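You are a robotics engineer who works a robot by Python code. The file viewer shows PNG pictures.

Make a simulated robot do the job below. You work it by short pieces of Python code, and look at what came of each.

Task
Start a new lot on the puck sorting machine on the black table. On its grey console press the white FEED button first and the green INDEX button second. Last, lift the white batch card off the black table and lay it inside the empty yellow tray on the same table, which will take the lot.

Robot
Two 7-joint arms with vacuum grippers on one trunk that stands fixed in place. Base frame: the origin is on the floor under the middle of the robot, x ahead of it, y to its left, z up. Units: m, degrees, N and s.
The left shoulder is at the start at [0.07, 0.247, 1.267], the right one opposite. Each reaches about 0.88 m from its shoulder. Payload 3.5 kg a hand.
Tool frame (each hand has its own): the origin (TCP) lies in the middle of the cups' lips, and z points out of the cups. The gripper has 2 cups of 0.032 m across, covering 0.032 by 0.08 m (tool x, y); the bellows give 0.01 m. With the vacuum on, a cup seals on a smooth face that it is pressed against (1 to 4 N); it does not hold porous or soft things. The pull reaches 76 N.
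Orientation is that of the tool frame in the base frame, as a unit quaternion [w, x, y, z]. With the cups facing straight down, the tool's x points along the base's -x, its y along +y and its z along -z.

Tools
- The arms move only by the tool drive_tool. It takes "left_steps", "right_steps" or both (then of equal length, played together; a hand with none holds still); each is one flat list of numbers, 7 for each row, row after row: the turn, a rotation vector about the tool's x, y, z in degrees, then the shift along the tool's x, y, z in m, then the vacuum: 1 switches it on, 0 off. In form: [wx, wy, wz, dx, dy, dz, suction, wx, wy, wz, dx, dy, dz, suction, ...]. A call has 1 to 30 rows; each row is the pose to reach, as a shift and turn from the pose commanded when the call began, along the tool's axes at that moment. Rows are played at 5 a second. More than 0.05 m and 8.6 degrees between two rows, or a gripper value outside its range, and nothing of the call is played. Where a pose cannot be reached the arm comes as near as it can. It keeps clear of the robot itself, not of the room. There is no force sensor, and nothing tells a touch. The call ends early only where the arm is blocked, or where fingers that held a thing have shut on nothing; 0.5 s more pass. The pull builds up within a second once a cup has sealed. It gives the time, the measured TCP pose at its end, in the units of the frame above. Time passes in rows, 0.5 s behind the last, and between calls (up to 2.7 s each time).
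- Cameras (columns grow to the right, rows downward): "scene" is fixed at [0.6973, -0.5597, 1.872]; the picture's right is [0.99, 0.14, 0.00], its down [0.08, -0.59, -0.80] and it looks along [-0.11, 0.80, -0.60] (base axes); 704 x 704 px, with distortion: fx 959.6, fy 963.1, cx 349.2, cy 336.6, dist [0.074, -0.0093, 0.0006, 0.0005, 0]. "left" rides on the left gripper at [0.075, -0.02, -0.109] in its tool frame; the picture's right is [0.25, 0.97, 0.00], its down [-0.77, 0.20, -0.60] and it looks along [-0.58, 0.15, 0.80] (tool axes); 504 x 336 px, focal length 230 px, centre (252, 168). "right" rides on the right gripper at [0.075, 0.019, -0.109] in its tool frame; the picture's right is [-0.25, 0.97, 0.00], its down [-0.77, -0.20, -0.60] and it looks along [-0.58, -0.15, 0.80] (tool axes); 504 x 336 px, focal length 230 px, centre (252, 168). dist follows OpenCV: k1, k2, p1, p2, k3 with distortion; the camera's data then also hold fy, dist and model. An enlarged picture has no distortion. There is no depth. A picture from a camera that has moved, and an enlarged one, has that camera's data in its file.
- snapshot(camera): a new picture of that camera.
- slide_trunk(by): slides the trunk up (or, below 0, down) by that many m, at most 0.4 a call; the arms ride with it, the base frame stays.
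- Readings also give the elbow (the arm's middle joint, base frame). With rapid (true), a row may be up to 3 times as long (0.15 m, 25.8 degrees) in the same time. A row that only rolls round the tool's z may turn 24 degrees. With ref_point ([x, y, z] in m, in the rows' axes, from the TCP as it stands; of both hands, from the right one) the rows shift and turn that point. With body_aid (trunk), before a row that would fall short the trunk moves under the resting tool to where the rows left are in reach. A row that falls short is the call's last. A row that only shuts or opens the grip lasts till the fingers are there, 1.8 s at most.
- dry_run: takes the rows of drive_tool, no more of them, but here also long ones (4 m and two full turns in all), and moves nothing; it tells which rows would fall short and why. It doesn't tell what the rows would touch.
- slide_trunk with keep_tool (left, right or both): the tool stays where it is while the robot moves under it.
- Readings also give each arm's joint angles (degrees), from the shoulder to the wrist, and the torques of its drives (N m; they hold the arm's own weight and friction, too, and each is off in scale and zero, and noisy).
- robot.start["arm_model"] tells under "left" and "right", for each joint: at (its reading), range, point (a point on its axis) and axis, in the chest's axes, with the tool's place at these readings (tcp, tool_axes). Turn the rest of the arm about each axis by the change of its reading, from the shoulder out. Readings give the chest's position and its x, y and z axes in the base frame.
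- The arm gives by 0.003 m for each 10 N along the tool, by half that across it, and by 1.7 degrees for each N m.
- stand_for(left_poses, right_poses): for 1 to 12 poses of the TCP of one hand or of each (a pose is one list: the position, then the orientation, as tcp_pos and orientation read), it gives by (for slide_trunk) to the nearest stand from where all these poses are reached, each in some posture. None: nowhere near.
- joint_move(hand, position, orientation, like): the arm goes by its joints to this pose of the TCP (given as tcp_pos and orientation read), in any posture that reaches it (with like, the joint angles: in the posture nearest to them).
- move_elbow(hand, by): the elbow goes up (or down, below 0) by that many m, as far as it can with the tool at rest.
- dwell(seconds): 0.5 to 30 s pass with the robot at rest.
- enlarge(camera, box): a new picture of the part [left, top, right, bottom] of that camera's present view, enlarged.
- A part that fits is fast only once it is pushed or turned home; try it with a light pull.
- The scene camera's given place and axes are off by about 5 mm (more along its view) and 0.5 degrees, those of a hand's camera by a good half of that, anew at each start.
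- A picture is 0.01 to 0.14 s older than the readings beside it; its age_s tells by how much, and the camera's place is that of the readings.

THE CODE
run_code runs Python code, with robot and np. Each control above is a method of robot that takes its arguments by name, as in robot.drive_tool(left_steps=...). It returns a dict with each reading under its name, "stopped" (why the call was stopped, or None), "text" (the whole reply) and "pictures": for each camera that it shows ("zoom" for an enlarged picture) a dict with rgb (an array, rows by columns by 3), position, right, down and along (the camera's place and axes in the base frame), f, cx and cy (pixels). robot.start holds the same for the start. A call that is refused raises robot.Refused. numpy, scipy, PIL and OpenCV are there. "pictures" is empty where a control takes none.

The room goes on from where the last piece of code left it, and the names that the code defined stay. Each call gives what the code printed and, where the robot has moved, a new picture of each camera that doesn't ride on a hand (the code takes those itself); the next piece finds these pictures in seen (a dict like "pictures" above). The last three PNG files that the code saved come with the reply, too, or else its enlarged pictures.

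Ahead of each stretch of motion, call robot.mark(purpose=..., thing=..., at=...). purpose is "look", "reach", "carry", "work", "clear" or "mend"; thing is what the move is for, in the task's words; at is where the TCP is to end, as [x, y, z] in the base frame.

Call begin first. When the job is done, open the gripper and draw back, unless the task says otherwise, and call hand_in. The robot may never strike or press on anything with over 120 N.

Request:
begin()

```text
The code runs in /workdir/runs/start0.
time_s: 0.0
left_tcp_pos: [0.3971, 0.4955, 1.3346]
left_orientation: [0.0, 0.0, 1.0, 0.001]
left_joint angles: [152.6, -4.3, -71.0, 95.9, -68.5, -60.7, -2.8]
left_joint torques: [12.81, -6.46, -4.92, -6.59, 0.04, -0.08, 0.04]
left_elbow: [0.2429, 0.2522, 1.5798]
right_tcp_pos: [0.4583, 0.0245, 1.2814]
right_orientation: [0.001, 0.0, 1.0, 0.0]
right_joint angles: [144.5, -1.9, 65.3, 87.7, 65.6, -55.5, -0.5]
right_joint torques: [16.31, 5.83, 3.59, -7.26, 0.05, -0.11, -0.01]
right_elbow: [0.2889, -0.2066, 1.5522]
trunk travel left (down, up): [-0.763, 0.077]
chest position: [-0.0004, -0.0002, 1.2669]
chest axes: [[1.0, 0.0004, -0.0001], [-0.0004, 1.0, -0.0002], [0.0001, 0.0002, 1.0]]
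at 0 s; pictures: scene
```

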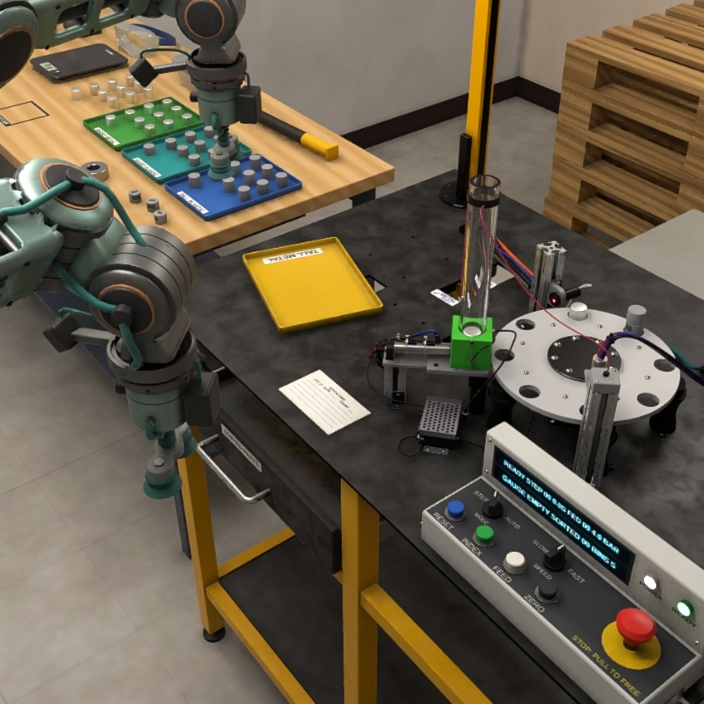

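```python
from PIL import Image
import json
print({k:v for k,v in robot.start.items() if k not in('pictures','text')})
def sv(p,n): Image.fromarray(p['rgb']).save(n)
print({k:v for k,v in robot.start['pictures']['scene'].items() if k!='rgb'})
r=robot.enlarge(camera='scene',box=[410,410,704,704]); z1=r['pictures']['zoom']; sv(z1,'z1.png'); print({k:v for k,v in z1.items() if k!='rgb'})
r=robot.snapshot(camera='left'); L0=r['pictures']['left']; sv(L0,'l0.png')
r=robot.snapshot(camera='right'); R0=r['pictures']['right']; sv(R0,'r0.png');print({k:v for k,v in R0.items() if k!='rgb'})
```

```text
{'stopped': None, 'time_s': 0.0, 'left_tcp_pos': [0.3971, 0.4955, 1.3346], 'left_orientation': [0.0, 0.0, 1.0, 0.001], 'left_joint angles': [152.6, -4.3, -71.0, 95.9, -68.5, -60.7, -2.8], 'left_joint torques': [12.81, -6.46, -4.92, -6.59, 0.04, -0.08, 0.04], 'left_elbow': [0.2429, 0.2522, 1.5798], 'right_tcp_pos': [0.4583, 0.0245, 1.2814], 'right_orientation': [0.001, 0.0, 1.0, 0.0], 'right_joint angles': [144.5, -1.9, 65.3, 87.7, 65.6, -55.5, -0.5], 'right_joint torques': [16.31, 5.83, 3.59, -7.26, 0.05, -0.11, -0.01], 'right_elbow': [0.2889, -0.2066, 1.5522], 'trunk travel left (down, up)': [-0.763, 0.077], 'chest position': [-0.0004, -0.0002, 1.2669], 'chest axes': [[1.0, 0.0004, -0.0001], [-0.0004, 1.0, -0.0002], [0.0001, 0.0002, 1.0]], 'arm_model': {'left': {'at': [152.59, -4.27, -70.96, 95.9, -68.48, -60.66, -2.85], 'range': [[-66.0, 170.0], [-23.0, 147.0], [-147.0, 147.0], [2.0, 144.0], [-84.0, 84.0], [-115.0, 115.0], [-172.0, 172.0]], 'point': [[0.0698, 0.174, 0.0001], [0.0698, 0.2465, 0.0001], [0.119, 0.2385, 0.095], [0.2438, 0.2492, 0.3137], [0.3289, 0.4919, 0.2952], [0.3965, 0.4954, 0.2571], [0.3965, 0.4955, 0.2021]], 'axis': [[0.0, -1.0, -0.0002], [-0.8878, -0.0001, 0.4602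], [-0.4589, 0.0746, -0.8854], [-0.8281, 0.3253, 0.4566], [0.4896, 0.0228, 0.8717], [0.0496, -0.9988, -0.0017], [0.0003, -0.0017, 1.0]], 'slides': [False, False, False, False, False, False, False], 'tcp': [0.3965, 0.4957, 0.0671], 'tool_axes': [[-1.0, 0.0, 0.0003], [0.0, 1.0, 0.0017], [-0.0003, 0.0017, -1.0]]}, 'right': {'at': [144.49, -1.87, 65.27, 87.66, 65.64, -55.47, -0.46], 'range': [[-66.0, 170.0], [-23.0, 147.0], [-147.0, 147.0], [2.0, 144.0], [-84.0, 84.0], [-115.0, 115.0], [-172.0, 172.0]], 'point': [[0.0698, -0.1744, 0.0001], [0.0698, -0.2469, 0.0], [0.132, -0.2434, 0.0872], [0.2872, -0.2071, 0.2824], [0.3936, 0.0254, 0.2483], [0.4576, 0.0249, 0.2042], [0.4577, 0.0249, 0.1492]], 'axis': [[0.0, -1.0, -0.0002], [0.8141, 0.0001, -0.5807], [0.5804, 0.0325, 0.8137], [-0.7474, 0.4181, 0.5164], [-0.5667, 0.0047, -0.8239], [-0.0076, -1.0, -0.0004], [0.0001, 0.0004, -1.0]], 'slides': [False, False, False, False, False, False, False], 'tcp': [0.4577, 0.025, 0.0142], 'tool_axes': [[-1.0, -0.0004, -0.0001], [-0.0004, 1.0, 0.0004], [0.0001, 0.0004, -1.0]]}}}
{'position': array([ 0.6973, -0.5597,  1.872 ]), 'right': array([0.9908, 0.1355, 0.    ]), 'down': array([ 0.0808, -0.5909, -0.8027]), 'along': array([-0.1087,  0.7953, -0.5964]), 'f': 959.6, 'cx': 349.2, 'cy': 336.6, 'fy': 963.1, 'dist': array([ 0.074 , -0.0093,  0.0006,  0.0005,  0.    ]), 'model': 'radial', 'age_s': 0.018}
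{'position': array([ 0.6973, -0.5597,  1.872 ]), 'right': array([0.9908, 0.1355, 0.    ]), 'down': array([ 0.0808, -0.5909, -0.8027]), 'along': array([-0.1087,  0.7953, -0.5964]), 'f': 2322.2, 'cx': -145.5, 'cy': -173.5, 'age_s': 0.018}
{'position': array([0.3828, 0.0454, 1.3905]), 'right': array([ 2.532e-01,  9.674e-01, -4.000e-04]), 'down': array([ 0.7701, -0.2013,  0.6053]), 'along': array([ 0.5855, -0.1536, -0.796 ]), 'f': 230.5, 'cx': 252.0, 'cy': 168.0, 'age_s': 0.04}
at 0 s; pictures: z1.png, l0.png, r0.png
```

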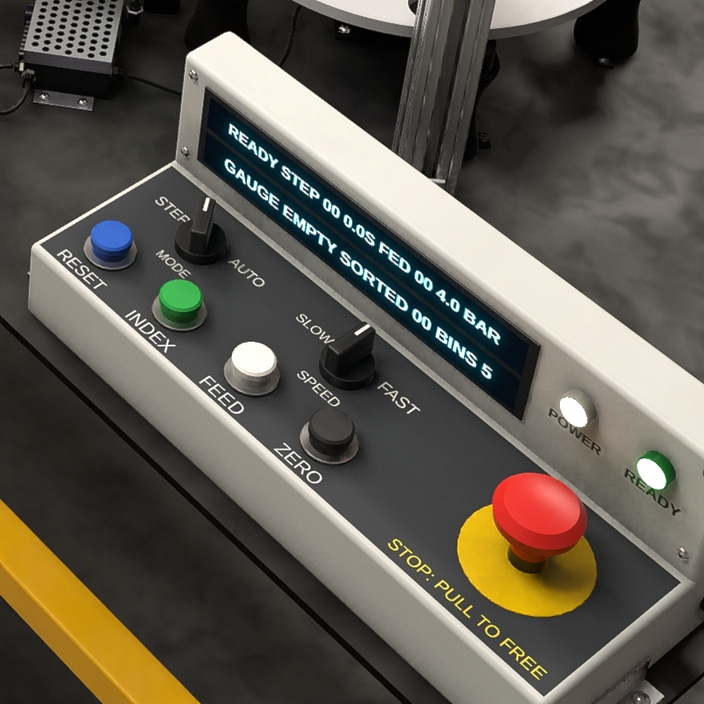

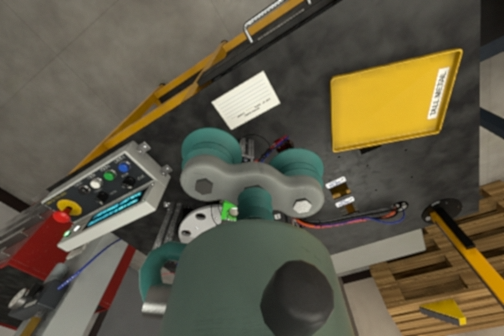

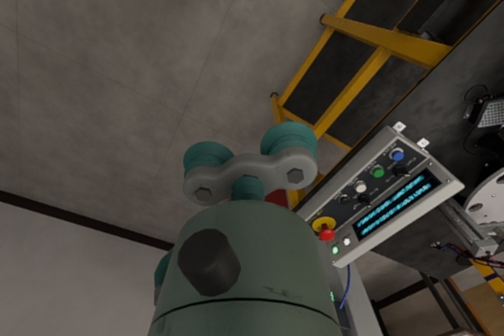

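```python
def zoom(cam,box,n):
    p=robot.enlarge(camera=cam,box=box)['pictures']['zoom']; sv(p,n); return p
zl1=zoom('left',[40,130,170,260],'zl1.png')
zr1=zoom('right',[305,115,465,275],'zr1.png')
zs2=zoom('scene',[225,220,455,450],'zs2.png')
for p in (zl1,zr1,zs2): print(p['rgb'].shape,{k:v for k,v in p.items() if k!='rgb'})
```

```text
(336, 504, 3) {'position': array([0.321 , 0.4756, 1.4424]), 'right': array([-2.532e-01,  9.674e-01,  7.000e-04]), 'down': array([0.7704, 0.2012, 0.6051]), 'along': array([ 0.5852,  0.1537, -0.7962]), 'f': 595.7, 'cx': 631.9, 'cy': 98.2, 'age_s': 0.026}
(336, 504, 3) {'position': array([0.3828, 0.0454, 1.3905]), 'right': array([ 2.532e-01,  9.674e-01, -4.000e-04]), 'down': array([ 0.7701, -0.2013,  0.6053]), 'along': array([ 0.5855, -0.1536, -0.796 ]), 'f': 484.0, 'cx': -25.2, 'cy': 111.3, 'age_s': 0.04}
(704, 704, 3) {'position': array([ 0.6973, -0.5597,  1.872 ]), 'right': array([0.9908, 0.1355, 0.    ]), 'down': array([ 0.0808, -0.5909, -0.8027]), 'along': array([-0.1087,  0.7953, -0.5964]), 'f': 2940.5, 'cx': 380.1, 'cy': 356.9, 'age_s': 0.018}
at 0 s; pictures: zl1.png, zr1.png, zs2.png
```

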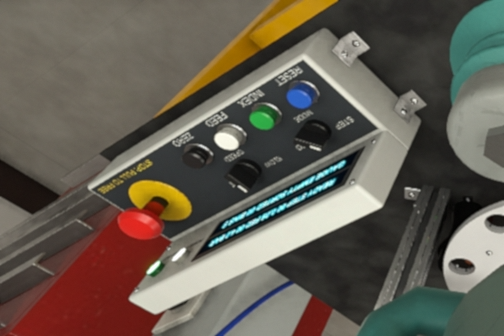

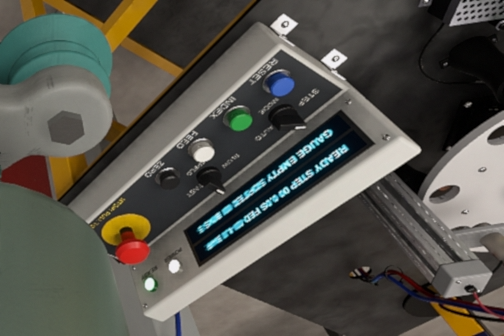

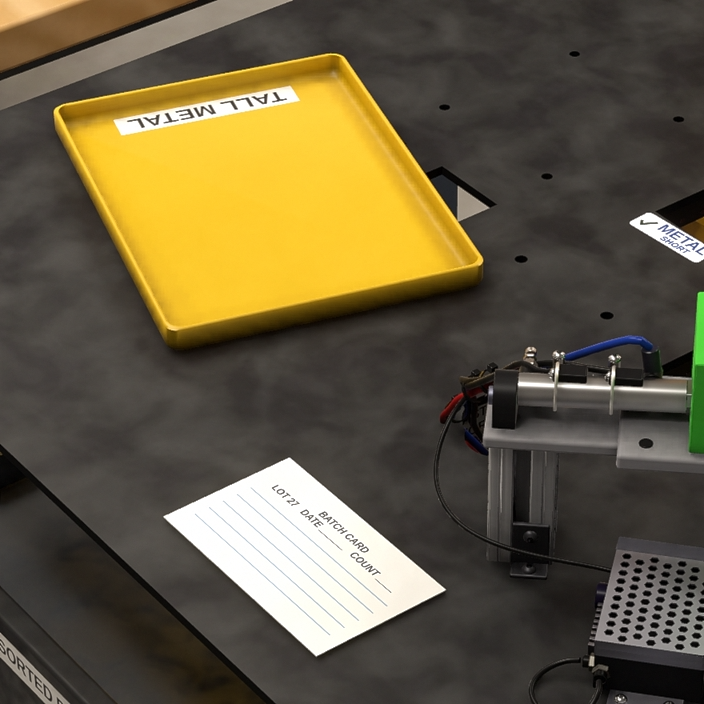

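```python
import cv2
np.set_printoptions(precision=4,suppress=True)
def ray(p,uv):
    x=(uv[0]-p['cx'])/p['f']; y=(uv[1]-p['cy'])/p.get('fy',p['f'])
    if 'dist' in p:
        K=np.array([[p['f'],0,p['cx']],[0,p['fy'],p['cy']],[0,0,1]])
        x,y=cv2.undistortPoints(np.array([[uv]],float),K,np.array(p['dist'])).ravel()
    d=x*np.array(p['right'])+y*np.array(p['down'])+np.array(p['along'])
    return np.array(p['position']),d/np.linalg.norm(d)
def tri(*obs):
    A=np.zeros((3,3));b=np.zeros(3);rs=[ray(*o) for o in obs]
    for o,d in rs:
        M=np.eye(3)-np.outer(d,d);A+=M;b+=M@o
    X=np.linalg.solve(A,b)
    return X,np.array([np.linalg.norm(np.cross(X-o,d)) for o,d in rs])
def onz(p,uv,z):
    o,d=ray(p,uv);return o+d*(z-o[2])/d[2]
def proj(p,X):
    v=np.array(X)-p['position'];z=v@p['along']
    return np.array([p['cx']+p['f']*(v@p['right'])/z,p['cy']+p.get('fy',p['f'])*(v@p['down'])/z])
B={'reset':((111,236),(300,97),(280,85)),'index':((180,296),(263,118),(239,121)),'feed':((254,358),(227,139),(203,153)),'zero':((331,425),(195,158),(167,180)),'stop':((540,505),(139,224),(132,252))}
for k,(a,b,c) in B.items():
    print(k,*tri((z1,a),(zl1,b),(zr1,c)), '|',*tri((zl1,b),(zr1,c)),'|',*tri((z1,a),(zr1,c)))
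zl2=zoom('left',[195,55,300,140],'zl2.png')
zl3=zoom('left',[310,40,480,160],'zl3.png')
```

```text
reset [0.714  0.2655 1.0063] [0.0024 0.0024 0.0044] | [0.7148 0.2646 1.004 ] [0.0032 0.0032] | [0.7138 0.2669 1.0036] [0.0033 0.0033]
index [0.7495 0.2299 1.0065] [0.0024 0.0017 0.0039] | [0.7506 0.2289 1.0041] [0.0026 0.0026] | [0.7493 0.2306 1.0048] [0.003 0.003]
feed [0.7849 0.1946 1.0076] [0.0025 0.0017 0.0039] | [0.7852 0.1936 1.006 ] [0.0027 0.0027] | [0.7852 0.1958 1.0053] [0.003 0.003]
zero [0.8203 0.1588 1.0061] [0.0036 0.0023 0.0056] | [0.8234 0.1568 1.0018] [0.0035 0.0035] | [0.8198 0.159  1.0047] [0.0046 0.0046]
stop [0.9052 0.1066 1.0321] [0.003  0.0018 0.0044] | [0.9063 0.1051 1.0299] [0.0029 0.0029] | [0.9056 0.1075 1.03  ] [0.0036 0.0036]
at 0 s; pictures: zl2.png, zl3.png
```

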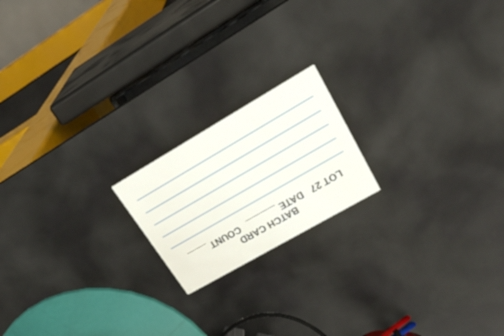

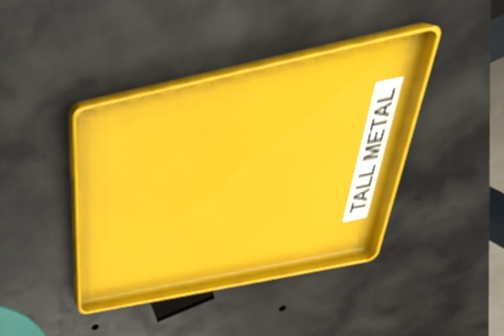

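```python
C={'A':((164,517),(314,65)),'B':((290,458),(380,189)),'C':((445,590),(188,294)),'D':((316,656),(111,187))}
card={}
for k,(a,b) in C.items():
    X,e=tri((zs2,a),(zl2,b));card[k]=X;print(k,X,e)
print([np.linalg.norm(card[a]-card[b]) for a,b in ('AB','BC','CD','DA')], np.mean(list(card.values()),0))
T={'fl':((57,108),(438,27)),'fr':((339,55),(377,261)),'nr':((482,262),(81,312)),'nl':((171,331),(74,105))}
tray={}
for k,(a,b) in T.items():
    X,e=tri((zs2,a),(zl3,b));tray[k]=X;print(k,X,e)
print([np.linalg.norm(tray[a]-tray[b]) for a,b in (('fl','fr'),('fr','nr'),('nr','nl'),('nl','fl'))], np.mean(list(tray.values()),0))
# console
for k,(a,b,c) in {'panel FL':((42,247),(313,52),(275,44)),'panel BL':((174,165),(378,126),(344,89)),'power':((573,411),(179,255),(174,266)),'ready':((654,472),(154,270),(150,284)),'mode tip':((207,203),(299,147),(298,127)),'speed tip':((362,330),(232,185),(220,191)),'screw top':((193,75),(366,187),(387,137)),'screw bot':((185,151),(375,143),(349,101))}.items():
    print(k,*tri((z1,a),(zl1,b),(zr1,c)),'|',*tri((z1,a),(zr1,c)))
zs3=zoom('scene',[435,480,575,620],'zs3.png')
zs4=zoom('scene',[30,280,270,520],'zs4.png')
zs5=zoom('scene',[120,30,290,200],'zs5.png')
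```

```text
A [0.4402 0.531  0.9446] [0.0006 0.0006]
B [0.4945 0.5858 0.9445] [0.0003 0.0003]
C [0.5849 0.4937 0.947 ] [0.0004 0.0004]
D [0.5306 0.4388 0.9473] [0.0002 0.0002]
[np.float64(0.07713681137028836), np.float64(0.1290037028040617), np.float64(0.07719575845022833), np.float64(0.12922828925877997)] [0.5126 0.5123 0.9459]
fl [0.3038 0.8925 0.9472] [0.0011 0.0011]
fr [0.4641 0.9767 0.9507] [0.0034 0.0034]
nr [0.5743 0.754  0.9576] [0.0007 0.0007]
nl [0.4154 0.6697 0.9543] [0.0024 0.0024]
[np.float64(0.18108659584458137), np.float64(0.24851849414833338), np.float64(0.17989778423250752), np.float64(0.2493309959599237)] [0.4394 0.8232 0.9524]
panel FL [0.6791 0.2694 0.9854] [0.0051 0.0004 0.0053] | [0.6786 0.2684 0.9866] [0.0052 0.0052]
panel BL [0.7438 0.332  0.9953] [0.0027 0.0016 0.0034] | [0.7453 0.3361 0.9907] [0.0024 0.0024]
power [0.9224 0.1499 1.0475] [0.001  0.0033 0.0039] | [0.9222 0.1506 1.045 ] [0.0022 0.0022]
ready [0.9535 0.1208 1.048 ] [0.0007 0.0042 0.0046] | [0.9534 0.1216 1.0447] [0.0023 0.0023]
mode tip [0.7566 0.2739 1.0274] [0.0049 0.0038 0.0067] | [0.7607 0.2827 1.0173] [0.0034 0.0034]
speed tip [0.8314 0.2043 1.0244] [0.004  0.0033 0.0047] | [0.8353 0.21   1.0176] [0.0023 0.0023]
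screw top [0.7541 0.3386 1.0578] [0.0039 0.0072 0.0047] | [0.7498 0.3338 1.0588] [0.0017 0.0017]
screw bot [0.7507 0.3322 1.0076] [0.0008 0.0042 0.0045] | [0.7501 0.334  1.004 ] [0.0022 0.0022]
at 0 s; pictures: zs3.png, zs4.png, zs5.png
```

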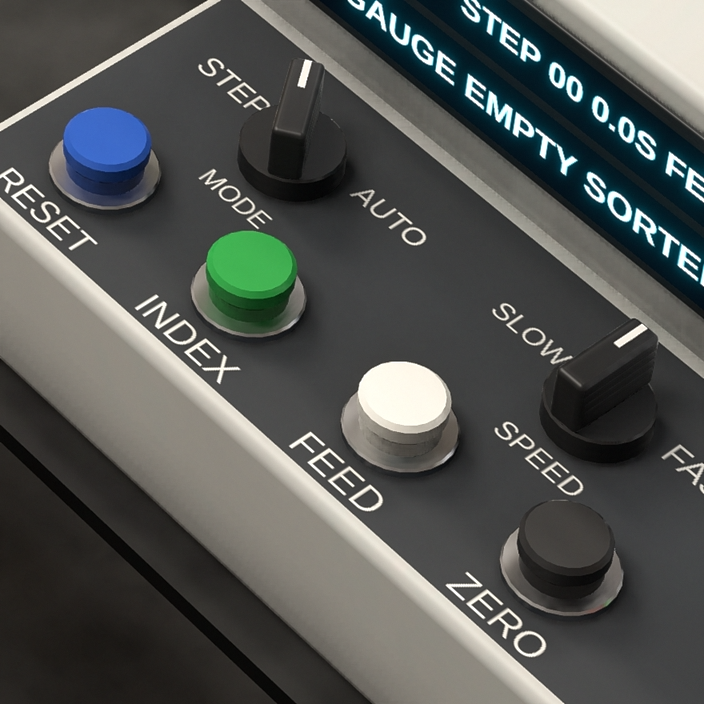

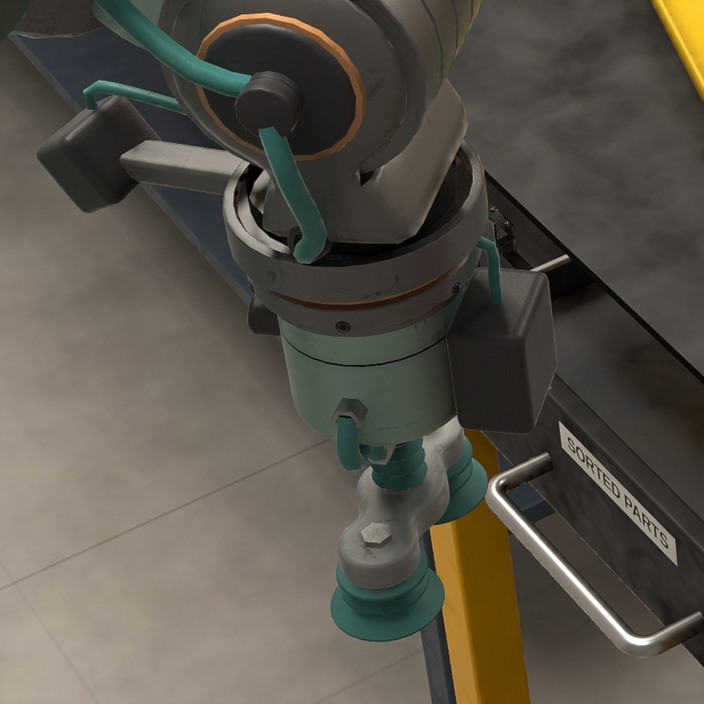

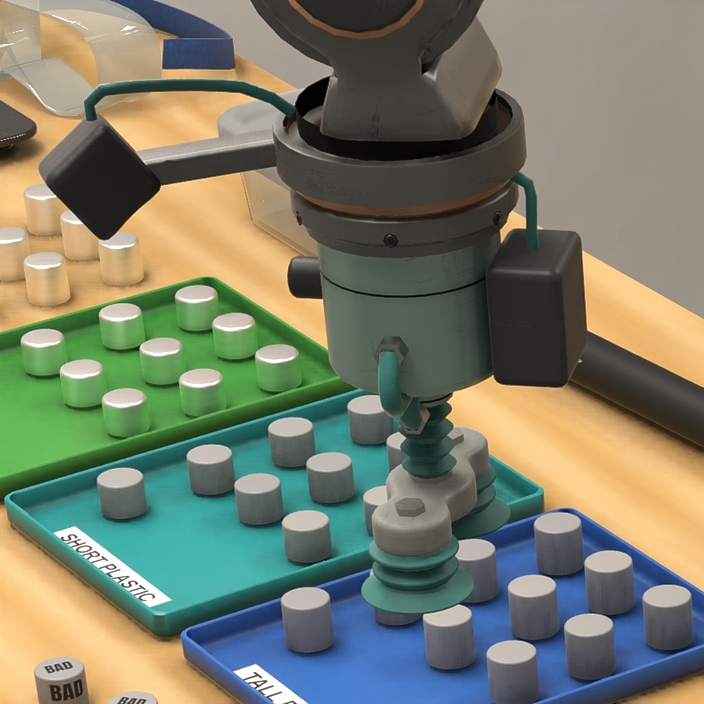

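```python
from scipy.spatial.transform import Rotation as Rot
u=np.array([0.707,-0.707,0]);u/=np.linalg.norm(u);v=np.cross([0,0,1],u)
def edge_dir(p,a,b,perp):
    n=np.cross(ray(p,a)[1],ray(p,b)[1]);d=np.cross(n,perp);d/=np.linalg.norm(d);return d*np.sign(d@v)
for nm,p,a,b in (('sL',z1,(42,247),(174,165)),('sR',z1,(544,695),(682,579)),('lL',zl1,(313,52),(378,126)),('rL',zr1,(275,44),(344,89))):
    d=edge_dir(p,a,b,u);print(nm,d,np.degrees(np.arcsin(d[2])))
def quat(R):
    q=Rot.from_matrix(R).as_quat();return [float(q[3]),float(q[0]),float(q[1]),float(q[2])]
def mat(q): return Rot.from_quat([q[1],q[2],q[3],q[0]]).as_matrix()
R_down=np.diag([-1.,1,-1])
def Rtool(yaw,lean=0,ldir=(1,0,0)):
    ld=np.array(ldir,float);ld/=np.linalg.norm(ld)
    ax=np.cross([0,0,-1],ld)
    return Rot.from_rotvec(ax*np.radians(lean)).as_matrix()@Rot.from_euler('z',yaw,degrees=True).as_matrix()@R_down
feed=np.array([0.7849,0.1946,1.0066]);index=np.array([0.7495,0.2299,1.0066])
for lean in (0,5,10,15,20):
  for ld in (v,(1,0,0)):
    R=Rtool(-45,lean,ld)
    P=[list(b-0.024*R[:,1]+s*R[:,2])+quat(R) for b in (feed,index) for s in (-0.04,0.016)]
    print(lean,ld,robot.stand_for(left_poses=[[float(x) for x in p] for p in P])['text'])
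```

```text
sL [0.7067 0.7067 0.0327] 1.8751438050677585
sR [0.707  0.707  0.0139] 0.7971814187614487
lL [0.6981 0.6981 0.1594] 9.17349030644704
rL [ 0.7068  0.7068 -0.0307] -1.7612595987899229
0 [ 0.7071  0.7071 -0.    ] by: None
0 (1, 0, 0) by: None
5 [ 0.7071  0.7071 -0.    ] by: None
5 (1, 0, 0) by: None
10 [ 0.7071  0.7071 -0.    ] by: None
10 (1, 0, 0) by: None
15 [ 0.7071  0.7071 -0.    ] by: None
15 (1, 0, 0) by: -0.1
20 [ 0.7071  0.7071 -0.    ] by: None
20 (1, 0, 0) by: -0.1
at 0 s; pictures: scene
```

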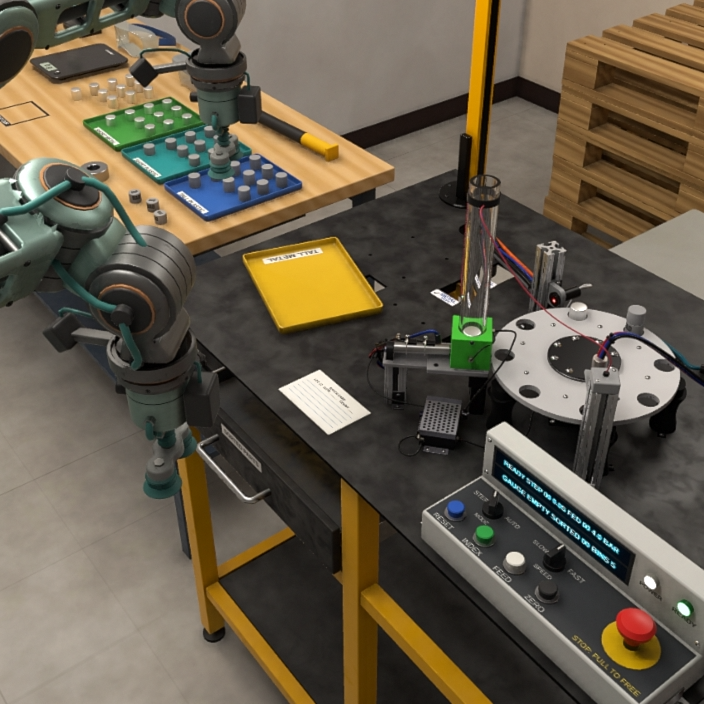

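```python
zl4=zoom('left',[75,140,159,196],'zl4.png')
zr4=zoom('right',[330,135,426,205],'zr4.png')
zs6=zoom('scene',[410,440,550,580],'zs6.png')
AM=robot.start['arm_model']['left']
def fk(q,chest,M=AM,all=False):
    Rm=np.eye(3);t=np.zeros(3);pts=[]
    for i in range(7):
        p=np.array(M['point'][i]);a=np.array(M['axis'][i]);a/=np.linalg.norm(a)
        pts.append(Rm@p+t+chest)
        Ri=Rot.from_rotvec(a*np.radians(q[i]-M['at'][i])).as_matrix()
        t=t+Rm@(p-Ri@p);Rm=Rm@Ri
    P=Rm@np.array(M['tcp'])+t+chest;Rt=Rm@np.array(M['tool_axes']).T
    return (P,Rt,np.array(pts)) if all else (P,Rt)
from scipy.optimize import least_squares
rng=np.array(AM['range'])
def ik(P,R,chest,q0):
    def f(q):
        p,r=fk(q,chest);return np.r_[(p-P)*1000,np.degrees(Rot.from_matrix(r@R.T).as_rotvec())*3,(q-q0)*0.003]
    s=least_squares(f,np.clip(q0,rng[:,0]+1,rng[:,1]-1),bounds=(rng[:,0],rng[:,1]));return s.x,np.linalg.norm(s.fun[:3]),np.linalg.norm(s.fun[3:6])/3
q0=np.array(AM['at'])
for dz in (0,-0.05,-0.1):
  for lean in (0,5,8,10,12,15,20):
    R=Rtool(-45,lean)
    q,e,er=ik(feed-0.024*R[:,1]-[0,0,0.014],R,np.array([0,0,1.267+dz]),q0);print(dz,lean,q.round(0),round(e,1),round(er,1))
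```

```text
0 0 [ 88.  -6.  -0.  10.  -0. -76. -39.] 5.8 2.1
0 5 [ 91.  -5.  -5.  17. -14. -69. -26.] 0.0 0.0
0 8 [ 94.  -6. -14.  24. -28. -59. -14.] 0.0 0.0
0 10 [ 96.  -7. -20.  27. -33. -53.  -9.] 0.0 0.0
0 12 [ 97.  -9. -25.  31. -38. -47.  -4.] 0.0 0.0
0 15 [ 98. -12. -33.  36. -42. -38.  -0.] 0.0 0.0
0 20 [100. -17. -41.  45. -42. -25.   1.] 0.0 0.0
-0.05 0 [ 92.  -6.   0.  10.  -0. -80. -39.] 3.9 1.4
-0.05 5 [ 97.  -5.  -7.  21. -21. -70. -21.] 0.0 0.0
-0.05 8 [100.  -6. -14.  27. -31. -61. -11.] 0.0 0.0
-0.05 10 [101.  -7. -20.  30. -37. -56.  -7.] 0.0 0.0
-0.05 12 [102.  -9. -25.  33. -41. -50.  -3.] 0.0 0.0
-0.05 15 [104. -12. -32.  38. -45. -41.   0.] 0.0 0.0
-0.05 20 [105. -17. -40.  47. -45. -28.   1.] 0.0 0.0
-0.1 0 [ 96.  -6.   1.  10.  -0. -85. -39.] 3.6 1.3
-0.1 5 [102.  -4.  -5.  22. -22. -74. -20.] 0.0 0.0
-0.1 8 [105.  -5. -12.  28. -32. -66. -12.] 0.0 0.0
-0.1 10 [106.  -7. -17.  31. -37. -60.  -7.] 0.0 0.0
-0.1 12 [107.  -8. -22.  34. -41. -54.  -4.] 0.0 0.0
-0.1 15 [108. -11. -30.  38. -46. -45.   0.] 0.0 0.0
-0.1 20 [110. -16. -39.  47. -48. -32.   2.] 0.0 0.0
at 0 s; pictures: zl4.png, zr4.png, zs6.png
```

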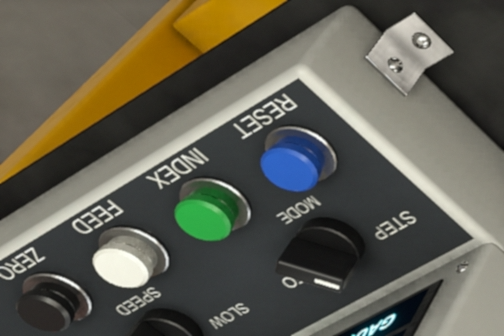

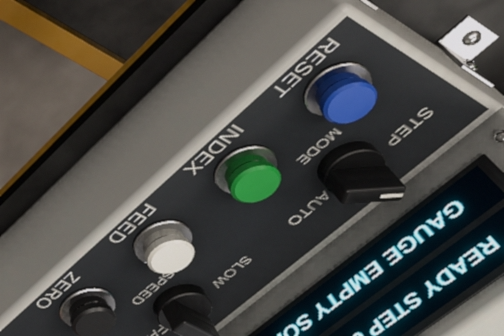

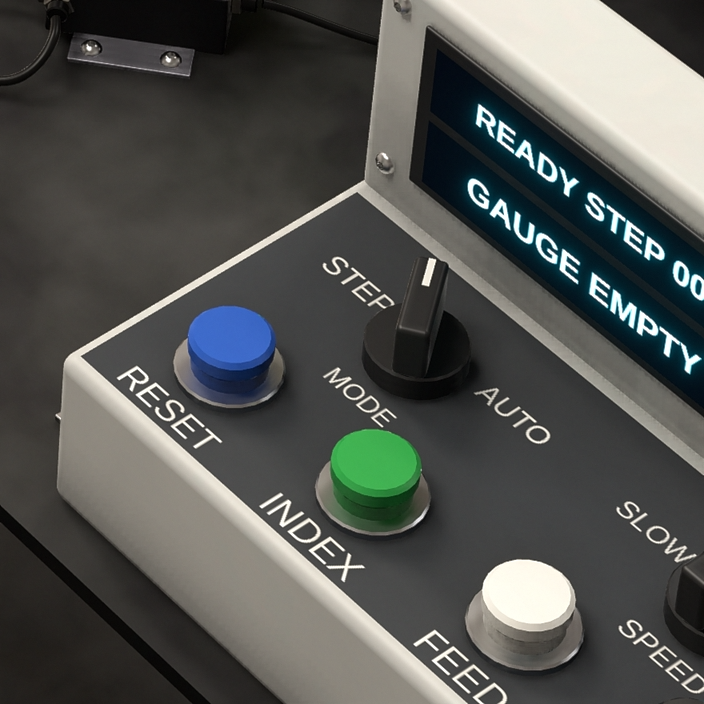

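```python
OBS={
'reset':[('s',zs6,(231,335)),('l',zl4,(291,166)),('r',zr4,(347,101))],
'index':[('s',zs6,(376,459)),('l',zl4,(204,217)),('r',zr4,(255,183))],
'feed':[('s',zs6,(528,591)),('l',zl4,(121,266)),('r',zr4,(170,257))],
'zero':[('s',zs3,(567,534)),('l',zl4,(43,311))],
'pFL':[('s',zs6,(81,356)),('l',zl4,(300,79)),('r',zr4,(375,16))],
'pBL':[('s',zs6,(358,192)),('l',zl4,(472,238)),('r',zr4,(489,110))],
'mode':[('s',zs6,(429,272)),('l',zl4,(326,284)),('r',zr4,(391,196))],
'screw':[('s',zs6,(384,161)),('l',zl4,(463,267)),('r',zr4,(499,135))],
'ring_i':[('s',zs6,(373,492)),('l',zl4,(213,206)),('r',zr4,(246,170))],
'ring_f':[('s',zs6,(525,625)),('l',zl4,(132,256)),('r',zr4,(164,244))],
}
for k,(a,b) in C.items(): OBS['c'+k]=[('s',zs2,a),('l',zl2,b)]
def adj(p,d):
    Rm=Rot.from_rotvec(d[3:]).as_matrix();q=dict(p)
    q['position']=p['position']+d[:3]
    for k in('right','down','along'):q[k]=Rm@p[k]
    return q
KN=[('s',zs4,(387,604),np.array([0.4583,0.0005,1.2814])),('s',zs5,(417,585),np.array([0.3971,0.4715,1.3346]))]
for c,p,uv,X in KN: print(proj(p,X),uv)
def bundle(OBS,KN):
    ks=list(OBS);X0=np.array([tri(*[(p,uv) for c,p,uv in OBS[k]])[0] for k in ks])
    sig={'s':[.004]*3+[np.radians(.4)]*3,'l':[.002]*3+[np.radians(.25)]*3,'r':[.002]*3+[np.radians(.25)]*3}
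    def f(x):
        D={c:x[6*i:6*i+6] for i,c in enumerate('slr')};X=x[18:].reshape(-1,3);r=[D[c]/sig[c] for c in 'slr']
        for k,Xk in zip(ks,X):
            for c,p,uv in OBS[k]: r.append((proj(adj(p,D[c]),Xk)-uv)/1.5)
        for c,p,uv,Xk in KN: r.append((proj(adj(p,D[c]),Xk)-uv)/4)
        return np.concatenate(r)
    s=least_squares(f,np.r_[np.zeros(18),X0.ravel()],x_scale=0.001)
    cov=np.linalg.inv(s.jac.T@s.jac);sd=np.sqrt(np.diag(cov))[18:].reshape(-1,3)
    D={c:s.x[6*i:6*i+6] for i,c in enumerate('slr')};X=dict(zip(ks,s.x[18:].reshape(-1,3)))
    print('cost',s.cost,D)
    for k,e in zip(ks,sd):print(k,X[k],'uv',round((X[k]-X['index'])@u,4),round((X[k]-X['index'])@v,4),e)
    return D,X
D,X=bundle(OBS,KN)
def rows_to(P0,R0,poses,suc=0):
    out=[]
    for i,(P,R) in enumerate(poses):
        s=suc[i] if hasattr(suc,'__len__') else suc
        out+=list(np.degrees(Rot.from_matrix(R0.T@R).as_rotvec()))+list(R0.T@(P-P0))+[s]
    return [float(x) for x in out]
P0=np.array(robot.start['left_tcp_pos']);Rs=mat(robot.start['left_orientation'])
for lean in (6,8,10,12,15):
    R=Rtool(-45,lean);Pt=X['feed']-0.024*R[:,1]
    print(lean,robot.dry_run(left_steps=rows_to(P0,Rs,[(Pt+[-0.02,0,0.07],R),(Pt+[0,0,0.02],R),(Pt-[0,0,0.015],R)]))['text'])
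```

```text
[382.6326 591.8097] (387, 604)
[412.0458 576.8293] (417, 585)
cost 114.75589819140386 {'s': array([ 0.0015,  0.0031, -0.0023,  0.0005,  0.0106, -0.0027]), 'l': array([-0.0004,  0.0003, -0.0016, -0.0013,  0.0022, -0.0057]), 'r': array([-0.0005, -0.0023, -0.0002,  0.0004, -0.0076,  0.0097])}
reset [0.7094 0.2651 1.0114] uv -0.0498 -0.0001 [0.0016 0.002  0.0023]
index [0.7447 0.2299 1.012 ] uv 0.0 0.0 [0.0017 0.002  0.0024]
feed [0.7797 0.1942 1.0127] uv 0.05 -0.0004 [0.0018 0.002  0.0025]
zero [0.815  0.1588 1.0123] uv 0.1 -0.0005 [0.0019 0.0021 0.0026]
pFL [0.6737 0.2684 1.0005] uv -0.0774 -0.0229 [0.0016 0.002  0.0023]
pBL [0.7391 0.33   1.    ] uv -0.0747 0.0668 [0.0017 0.0022 0.0024]
mode [0.7556 0.2807 1.024 ] uv -0.0282 0.0437 [0.0017 0.0021 0.0023]
screw [0.7449 0.3298 1.0113] uv -0.0705 0.0708 [0.0017 0.0021 0.0024]
ring_i [0.745  0.229  1.0026] uv 0.0009 -0.0004 [0.0017 0.002  0.0024]
ring_f [0.7804 0.1935 1.003 ] uv 0.051 -0.0005 [0.0018 0.002  0.0025]
cA [0.4367 0.529  0.9512] uv -0.4292 -0.0063 [0.0016 0.0026 0.0031]
cB [0.4907 0.5826 0.951 ] uv -0.429 0.0698 [0.0017 0.0029 0.0032]
cC [0.5799 0.4917 0.9516] uv -0.3016 0.0686 [0.0017 0.0025 0.0029]
cD [0.526  0.4377 0.9521] uv -0.3016 -0.0077 [0.0016 0.0023 0.0027]
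6 every row is in reach
8 every row is in reach
10 every row is in reach
12 every row is in reach
15 every row is in reach
at 0 s; pictures: scene
```

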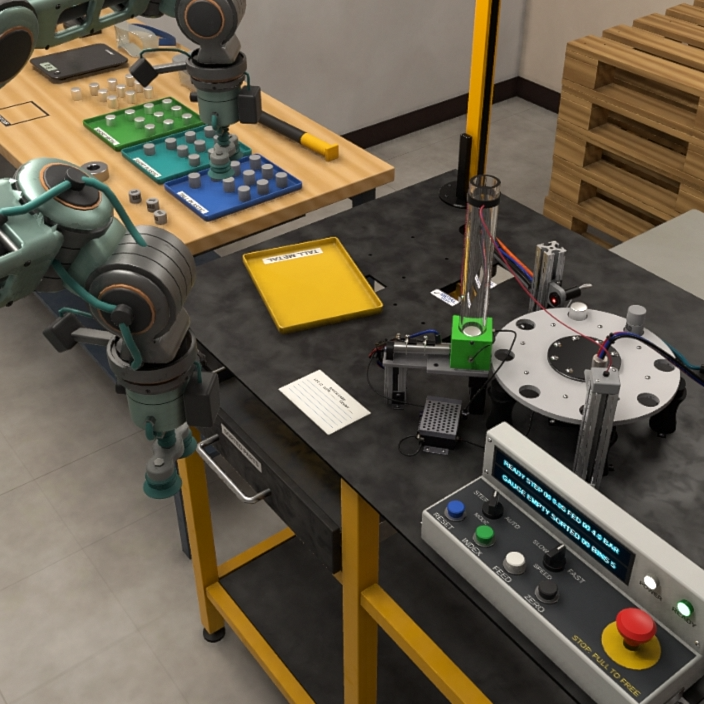

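```python
S2=adj(zs2,D['s'])
cardc=np.mean([X['c'+k] for k in 'ABCD'],0);print(cardc)
for k,(a,b) in T.items():
    tray[k],e=tri((S2,a),(adj(zl3,D['l']),b));print(k,tray[k],e)
trayc=np.mean(list(tray.values()),0);print(trayc)
for nm,uv,z in (('post',(490,560),.951),('cyl',(490,410),1.02),('cable',(437,470),.98),('cable2',(442,412),.96)):
    p=onz(S2,uv,z);print(nm,p,(p-cardc)@u,(p-cardc)@v)
R=Rtool(-45,8);Pt=X['feed']-0.024*R[:,1];Pi=X['index']-0.024*R[:,1]
Rc=Rtool(45);Rt=Rtool(26.6)
tl=(tray['fl']+tray['fr']-tray['nl']-tray['nr']);tl[2]=0;tl/=np.linalg.norm(tl);print(tl,np.degrees(np.arctan2(-tl[0],tl[1])))
for off in (0,-0.02,-0.03):
    tp=trayc+off*tl;tp[2]=0.948
    print(off,robot.dry_run(left_steps=rows_to(P0,Rs,[(Pt+[0,0,0.05],R),(Pt-[0,0,0.018],R),(Pi+[0,0,0.03],R),(cardc+[0,0,0.08],Rc),(cardc-[0,0,0.006],Rc),(cardc+[0,0,0.07],Rc),(tp+[0,0,0.06],Rt),(tp,Rt)]))['text'])
zs7=zoom('scene',[440,230,704,494],'zs7.png')
```

```text
[0.5083 0.5102 0.9515]
fl [0.3051 0.8776 0.9623] [0.0009 0.0009]
fr [0.4622 0.9628 0.9616] [0.0024 0.0024]
nr [0.5703 0.7477 0.964 ] [0.0001 0.0001]
nl [0.4129 0.6646 0.9627] [0.0022 0.0022]
[0.4376 0.8132 0.9626]
post [0.5987 0.5165 0.951 ] 0.05948623681481679 0.06829613283410221
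cyl [0.5949 0.5446 1.02  ] 0.03694358313568485 0.0855556604620685
cable [0.5695 0.546  0.98  ] 0.01795888080170685 0.06860043059122127
cable2 [0.5636 0.6178 0.96  ] -0.03696087832413036 0.11516865988249679
[-0.4504  0.8928  0.    ] 26.771725255520835
0 every row is in reach
-0.02 every row is in reach
-0.03 every row is in reach
at 0 s; pictures: scene, zs7.png
```

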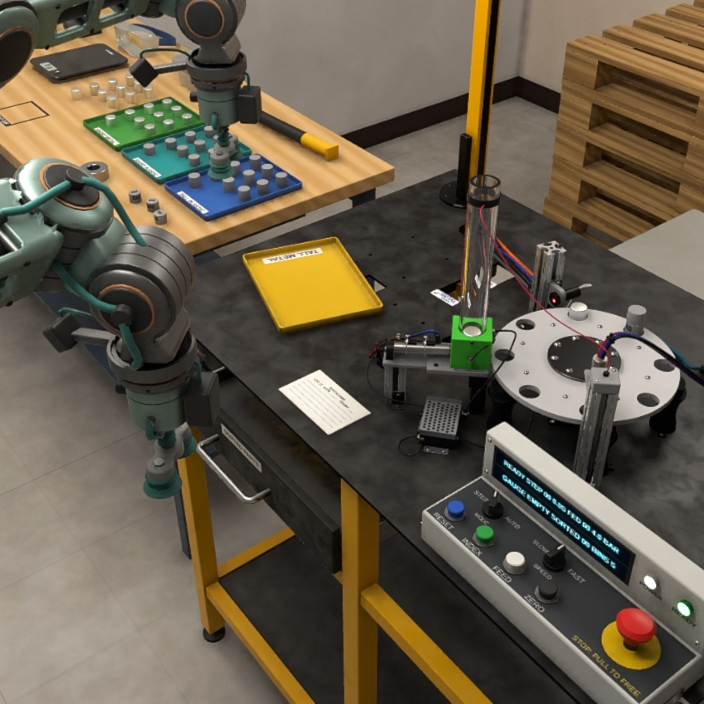

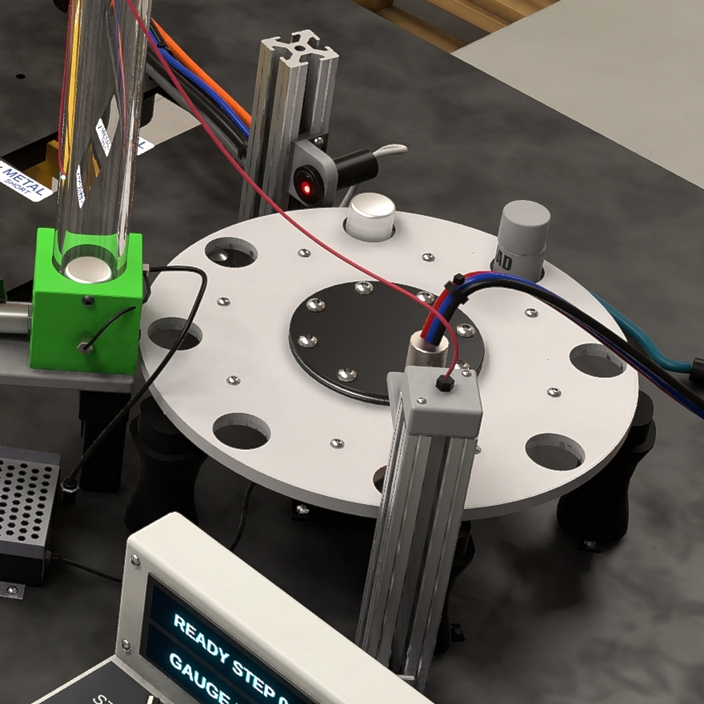

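```python
from scipy.spatial.transform import Slerp
from math import comb
cur={'P':P0.copy(),'R':Rs.copy()}
def path(ctrl,R1,n,rot_span=(0,1)):
    pts=np.array([cur['P']]+[np.array(c,float) for c in ctrl]);m=len(pts)-1
    t=np.linspace(0,1,400);Bz=sum(comb(m,i)*(t**i*(1-t)**(m-i))[:,None]*pts[i] for i in range(m+1))
    s=np.r_[0,np.cumsum(np.linalg.norm(np.diff(Bz,axis=0),axis=1))];s/=s[-1]
    w=np.minimum(1,np.minimum(np.arange(n)+.6,n-np.arange(n)-.4)/3.0);f=np.cumsum(w)/w.sum()
    sl=Slerp([0,1],Rot.from_matrix([cur['R'],R1]));out=[]
    for a in f:
        g=float(np.clip((a-rot_span[0])/(rot_span[1]-rot_span[0]),0,1))
        out.append((np.array([np.interp(a,s,Bz[:,k]) for k in range(3)]),sl(g).as_matrix()))
    return out
def steps(poses):
    pp=[(cur['P'],cur['R'])]+poses
    return max(np.linalg.norm(b[0]-a[0]) for a,b in zip(pp,pp[1:])),max(np.degrees(Rot.from_matrix(a[1].T@b[1]).magnitude()) for a,b in zip(pp,pp[1:]))
def go(poses,suc=0):
    r=robot.drive_tool(left_steps=rows_to(cur['P'],cur['R'],poses,suc))
    cur['P'],cur['R']=poses[-1][0].copy(),poses[-1][1].copy()
    print(r['text']);print('cmd',cur['P'],'err',np.array(r['left_tcp_pos'])-cur['P'],np.degrees(Rot.from_matrix(mat(r['left_orientation'])@cur['R'].T).as_rotvec()))
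    return r
Rp=Rtool(-45,8)
H=X['feed']-0.024*Rp[:,1]+[0,0,0.04]
ps=path([H+[-0.04,0.02,0.12],H],Rp,16,(0,0.9));print(steps(ps))
print(robot.dry_run(left_steps=rows_to(cur['P'],cur['R'],ps))['text'])
robot.mark(purpose='reach',thing='white FEED button',at=[float(x) for x in H])
r1=go(ps)
L1=robot.snapshot(camera='left')['pictures']['left'];sv(L1,'l1.png')
zs8=zoom('scene',[420,450,580,610],'zs8.png')
```

```text
(np.float64(0.043373888779438555), np.float64(3.843555667885191))
every row is in reach
time_s: 3.7
left_tcp_pos: [0.7611, 0.1777, 1.0505]
left_orientation: [0.064, 0.38, 0.922, 0.026]
left_joint angles: [100.0, -5.6, -20.0, 24.5, -44.2, -60.3, 0.2]
left_joint torques: [27.24, -0.34, -2.17, -6.83, 0.07, 0.03, 0.07]
left_elbow: [0.4267, 0.2215, 1.2985]
right_tcp_pos: [0.4586, 0.0249, 1.2805]
right_orientation: [0.001, 0.0, 1.0, 0.0]
right_joint angles: [144.5, -1.8, 65.2, 87.7, 65.6, -55.5, -0.5]
right_joint torques: [16.3, 5.25, 3.64, -7.29, 0.05, -0.12, 0.0]
right_elbow: [0.2871, -0.2047, 1.5514]
left joints allow a turn about the tool's z of: [170.0, -250.0]
trunk travel left (down, up): [-0.763, 0.077]
chest position: [-0.0005, -0.0004, 1.2669]
chest axes: [[1.0, 0.0001, -0.0001], [-0.0001, 1.0, 0.0], [0.0001, 0.0, 1.0]]
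cmd [0.7629 0.1773 1.0503] err [-0.0018  0.0004  0.0002] [-0.0679  0.075   0.1975]
at 4 s; pictures: scene, l1.png, zs8.png
```

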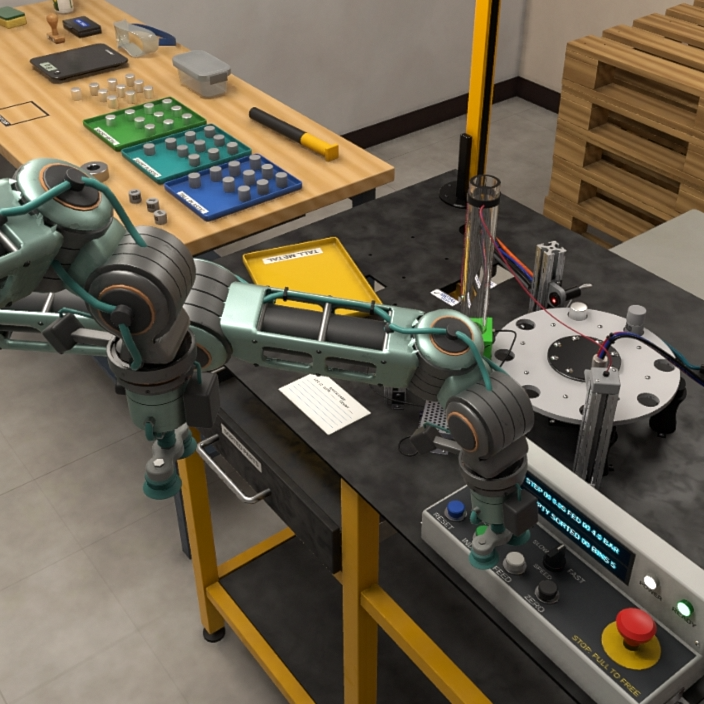

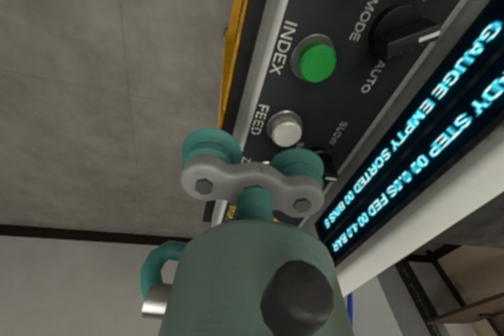

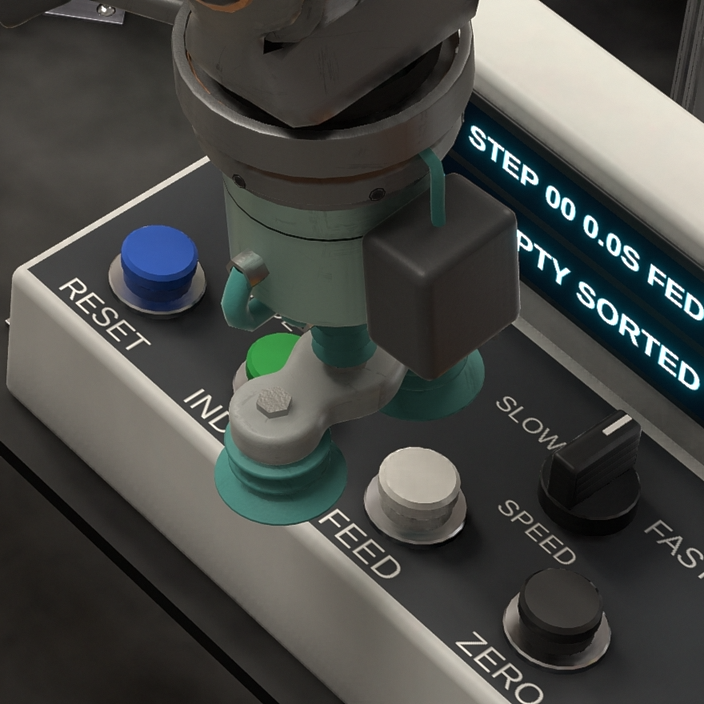

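```python
zl5=zoom('left',[215,35,383,147],'zl5.png')
zl6=zoom('left',[170,115,338,227],'zl6.png')
Pm=np.array(r1['left_tcp_pos']);Rm=mat(r1['left_orientation'])
def circ(c,R,r,n=48): return [c+r*(np.cos(a)*R[:,0]+np.sin(a)*R[:,1]) for a in np.linspace(0,2*np.pi,n)]
def draw(p,lists,n):
    im=p['rgb'].copy()
    for pts in lists:
        for Xk in pts:
            q=proj(p,Xk);cv2.circle(im,(int(round(q[0])),int(round(q[1]))),1,(255,0,0),-1)
    Image.fromarray(im).save(n)
LS=[circ(Pm+s*0.024*Rm[:,1],Rm,0.016) for s in(-1,1)]+[circ(X[k],np.eye(3),0.009) for k in('feed','index')]
draw(adj(zs8,D['s']),LS,'d1.png');draw(adj(zl6,D['l']),LS,'d2.png');sv(zl5,'zl5.png')
print(proj(adj(zl5,D['l']),X['feed']),proj(adj(zl5,D['l']),X['index']))
```

```text
[201.4195 300.2698] [289.4982  93.9655]
at 4 s; pictures: d1.png, d2.png, zl5.png
```

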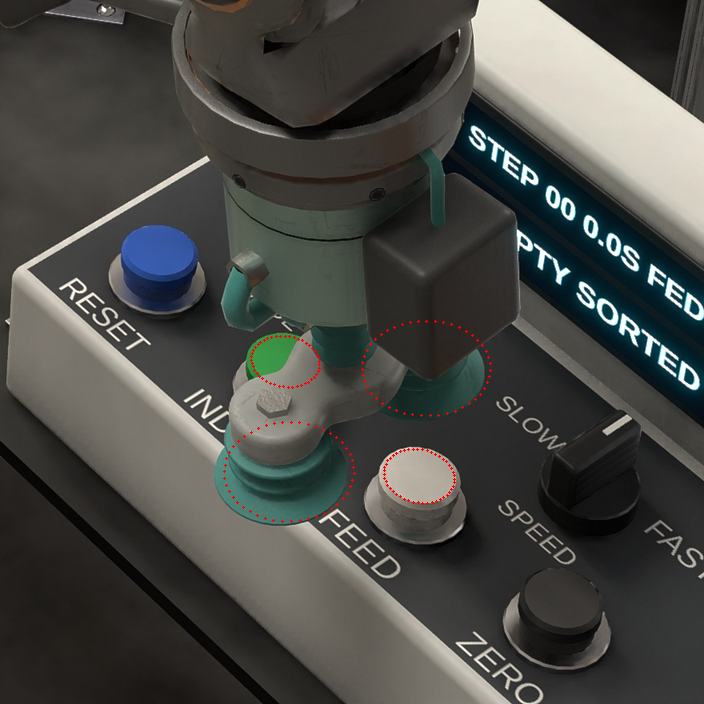

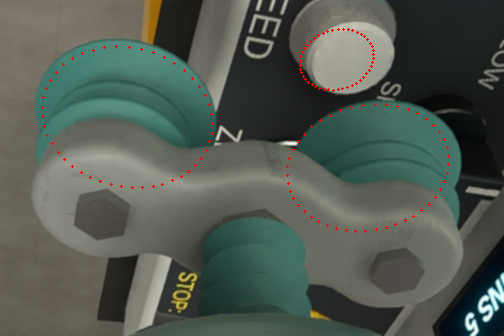

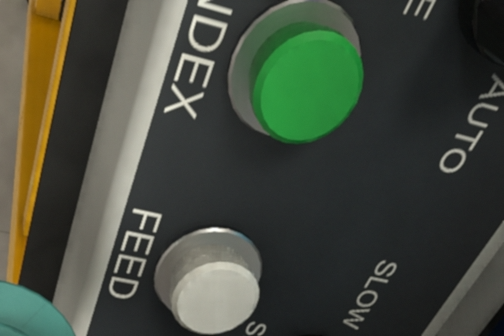

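```python
def adjc(p,d):
    A=np.array([p['right'],p['down'],p['along']]).T;q=dict(p)
    q['position']=p['position']+A@d[:3];A2=A@Rot.from_rotvec(d[3:]).as_matrix()
    q['right'],q['down'],q['along']=A2.T;return q
def teal_edge(p,c,angs,rmin,rmax):
    im=cv2.GaussianBlur(p['rgb'].astype(np.float32),(0,0),1.0);g=(im[...,1]-im[...,0])/(im[...,1]+im[...,0]+20)
    out=[]
    for a in np.radians(angs):
        rr=np.arange(rmin,rmax,.25);xs=(c[0]+rr*np.cos(a)).astype(np.float32);ys=(c[1]+rr*np.sin(a)).astype(np.float32)
        val=cv2.remap((im[...,1]-im[...,0]),xs[None],ys[None],cv2.INTER_LINEAR)[0]
        i=np.argmin(np.gradient(cv2.GaussianBlur(val[None],(0,0),3)[0]));out.append((float(xs[i]),float(ys[i])))
    return out
E=[('l',zl6,teal_edge(zl6,(128,115),np.arange(-175,0,15),60,105),Pm-0.024*Rm[:,1],Rm[:,2]),
   ('l',zl6,teal_edge(zl6,(374,168),np.arange(-155,-5,15),55,100),Pm+0.024*Rm[:,1],Rm[:,2]),
   ('s',zs8,teal_edge(zs8,(281,475),np.arange(0,181,20),42,75),Pm-0.024*Rm[:,1],Rm[:,2]),
   ('s',zs8,teal_edge(zs8,(421,371),np.arange(0,121,20),40,72),Pm+0.024*Rm[:,1],Rm[:,2]),
   ('s',zs4,teal_edge(zs4,(387,600),np.arange(0,181,20),34,66),KN[0][3],np.array([0,0,-1.])),
   ('s',zs5,teal_edge(zs5,(417,585),np.arange(0,181,20),22,64),KN[1][3],np.array([0,0,-1.]))]
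OBS['feed'].append(('l',zl5,(217,298)));OBS['index'].append(('l',zl5,(311,86)))
def bundle2(OBS,E,verbose=True):
    ks=list(OBS);X0=np.array([tri(*[(p,uv) for c,p,uv in OBS[k]])[0] for k in ks])
    sig={'s':np.array([.004,.004,.008]+[np.radians(.5)]*3),'l':np.array([.0025,.0025,.005]+[np.radians(.3)]*3)};sig['r']=sig['l']
    def f(x,pr=False):
        D={c:x[6*i:6*i+6] for i,c in enumerate('slr')};X=x[18:].reshape(-1,3);r=[D[c]/sig[c] for c in 'slr']
        for k,Xk in zip(ks,X):
            for c,p,uv in OBS[k]:
                q=adjc(p,D[c]);z=(Xk-q['position'])@q['along'];s=np.hypot(1.2,0.0004*p['f']/z)
                r.append((proj(q,Xk)-uv)/s)
                if pr and np.abs(r[-1]).max()>2:print('  res',k,c,r[-1])
        for c,p,pts,cen,n in E:
            q=adjc(p,D[c]);e=[]
            for uv in pts:
                o,d=ray(q,uv);Y=o+d*((cen-o)@n)/(d@n);e.append(np.linalg.norm(Y-cen)-0.016)
            r.append(np.array(e)/(0.0005 if c=='l' else 0.0015))
            if pr:print('  edge',c,(np.array(e)*1000).round(1))
        return np.concatenate(r)
    s=least_squares(f,np.r_[np.zeros(18),X0.ravel()],x_scale=0.001,loss='soft_l1')
    f(s.x,verbose)
    cov=np.linalg.inv(s.jac.T@s.jac);sd=np.sqrt(np.diag(cov))[18:].reshape(-1,3)
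    D={c:s.x[6*i:6*i+6] for i,c in enumerate('slr')};X=dict(zip(ks,s.x[18:].reshape(-1,3)))
    print('cost',s.cost,D)
    for k,e in zip(ks,sd):print(k,X[k],e)
    return D,X
D2,X2=bundle2(OBS,E)
```

```text
res pFL s [ 0.2546 -2.6736]
  res pFL r [-15.3509  -0.0407]
  edge l [ 0.3  0.2  0.  -0.  -0.1 -0.1 -0.1 -0.   0.1  0.1  0.1  0.2]
  edge l [ 0.2  0.1 -0.  -0.  -0.  -0.2  0.   0.   0.1  0.3]
  edge s [ 0.3  0.1 -0.1 -0.2 -0.2 -0.1 -0.1  0.1  0.2  0.5]
  edge s [0.6 0.3 0.1 0.1 0.  0.2 0.1]
  edge s [ 0.   2.7 -0.3 -0.4 -0.3 -0.1 -0.1  0.2  0.4  0.8]
  edge s [ 0.6  0.3 -0.1 -0.   0.1  0.3  0.1  0.1 -0.1  0.5]
cost 31.381274632240018 {'s': array([ 0.0006,  0.0008,  0.0018,  0.0032, -0.0025,  0.0042]), 'l': array([-0.0008, -0.0008,  0.0055,  0.0016, -0.0038, -0.0001]), 'r': array([ 0.0011,  0.0011, -0.0017, -0.0024,  0.005 ,  0.0029])}
reset [0.7112 0.2668 1.0116] [0.0007 0.0008 0.0011]
index [0.7466 0.2316 1.0122] [0.0006 0.0005 0.001 ]
feed [0.7818 0.1961 1.0127] [0.0006 0.0005 0.0008]
zero [0.8172 0.1608 1.0125] [0.0007 0.0007 0.001 ]
pFL [0.6757 0.2683 1.0011] [0.0007 0.0009 0.0014]
pBL [0.7407 0.3315 1.0012] [0.0007 0.0007 0.0009]
mode [0.7574 0.2825 1.0247] [0.0006 0.0007 0.0009]
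screw [0.7465 0.3314 1.0123] [0.0007 0.0007 0.001 ]
ring_i [0.7469 0.2309 1.003 ] [0.0006 0.0007 0.0009]
ring_f [0.7825 0.1957 1.0035] [0.0008 0.0008 0.0012]
cA [0.4387 0.5272 0.9536] [0.0009 0.0012 0.0015]
cB [0.4922 0.5806 0.9537] [0.001  0.0013 0.0016]
cC [0.5814 0.4911 0.9535] [0.0009 0.0011 0.0014]
cD [0.5278 0.4373 0.9537] [0.0008 0.001  0.0013]
at 4 s; pictures: none, as the robot has not moved
```

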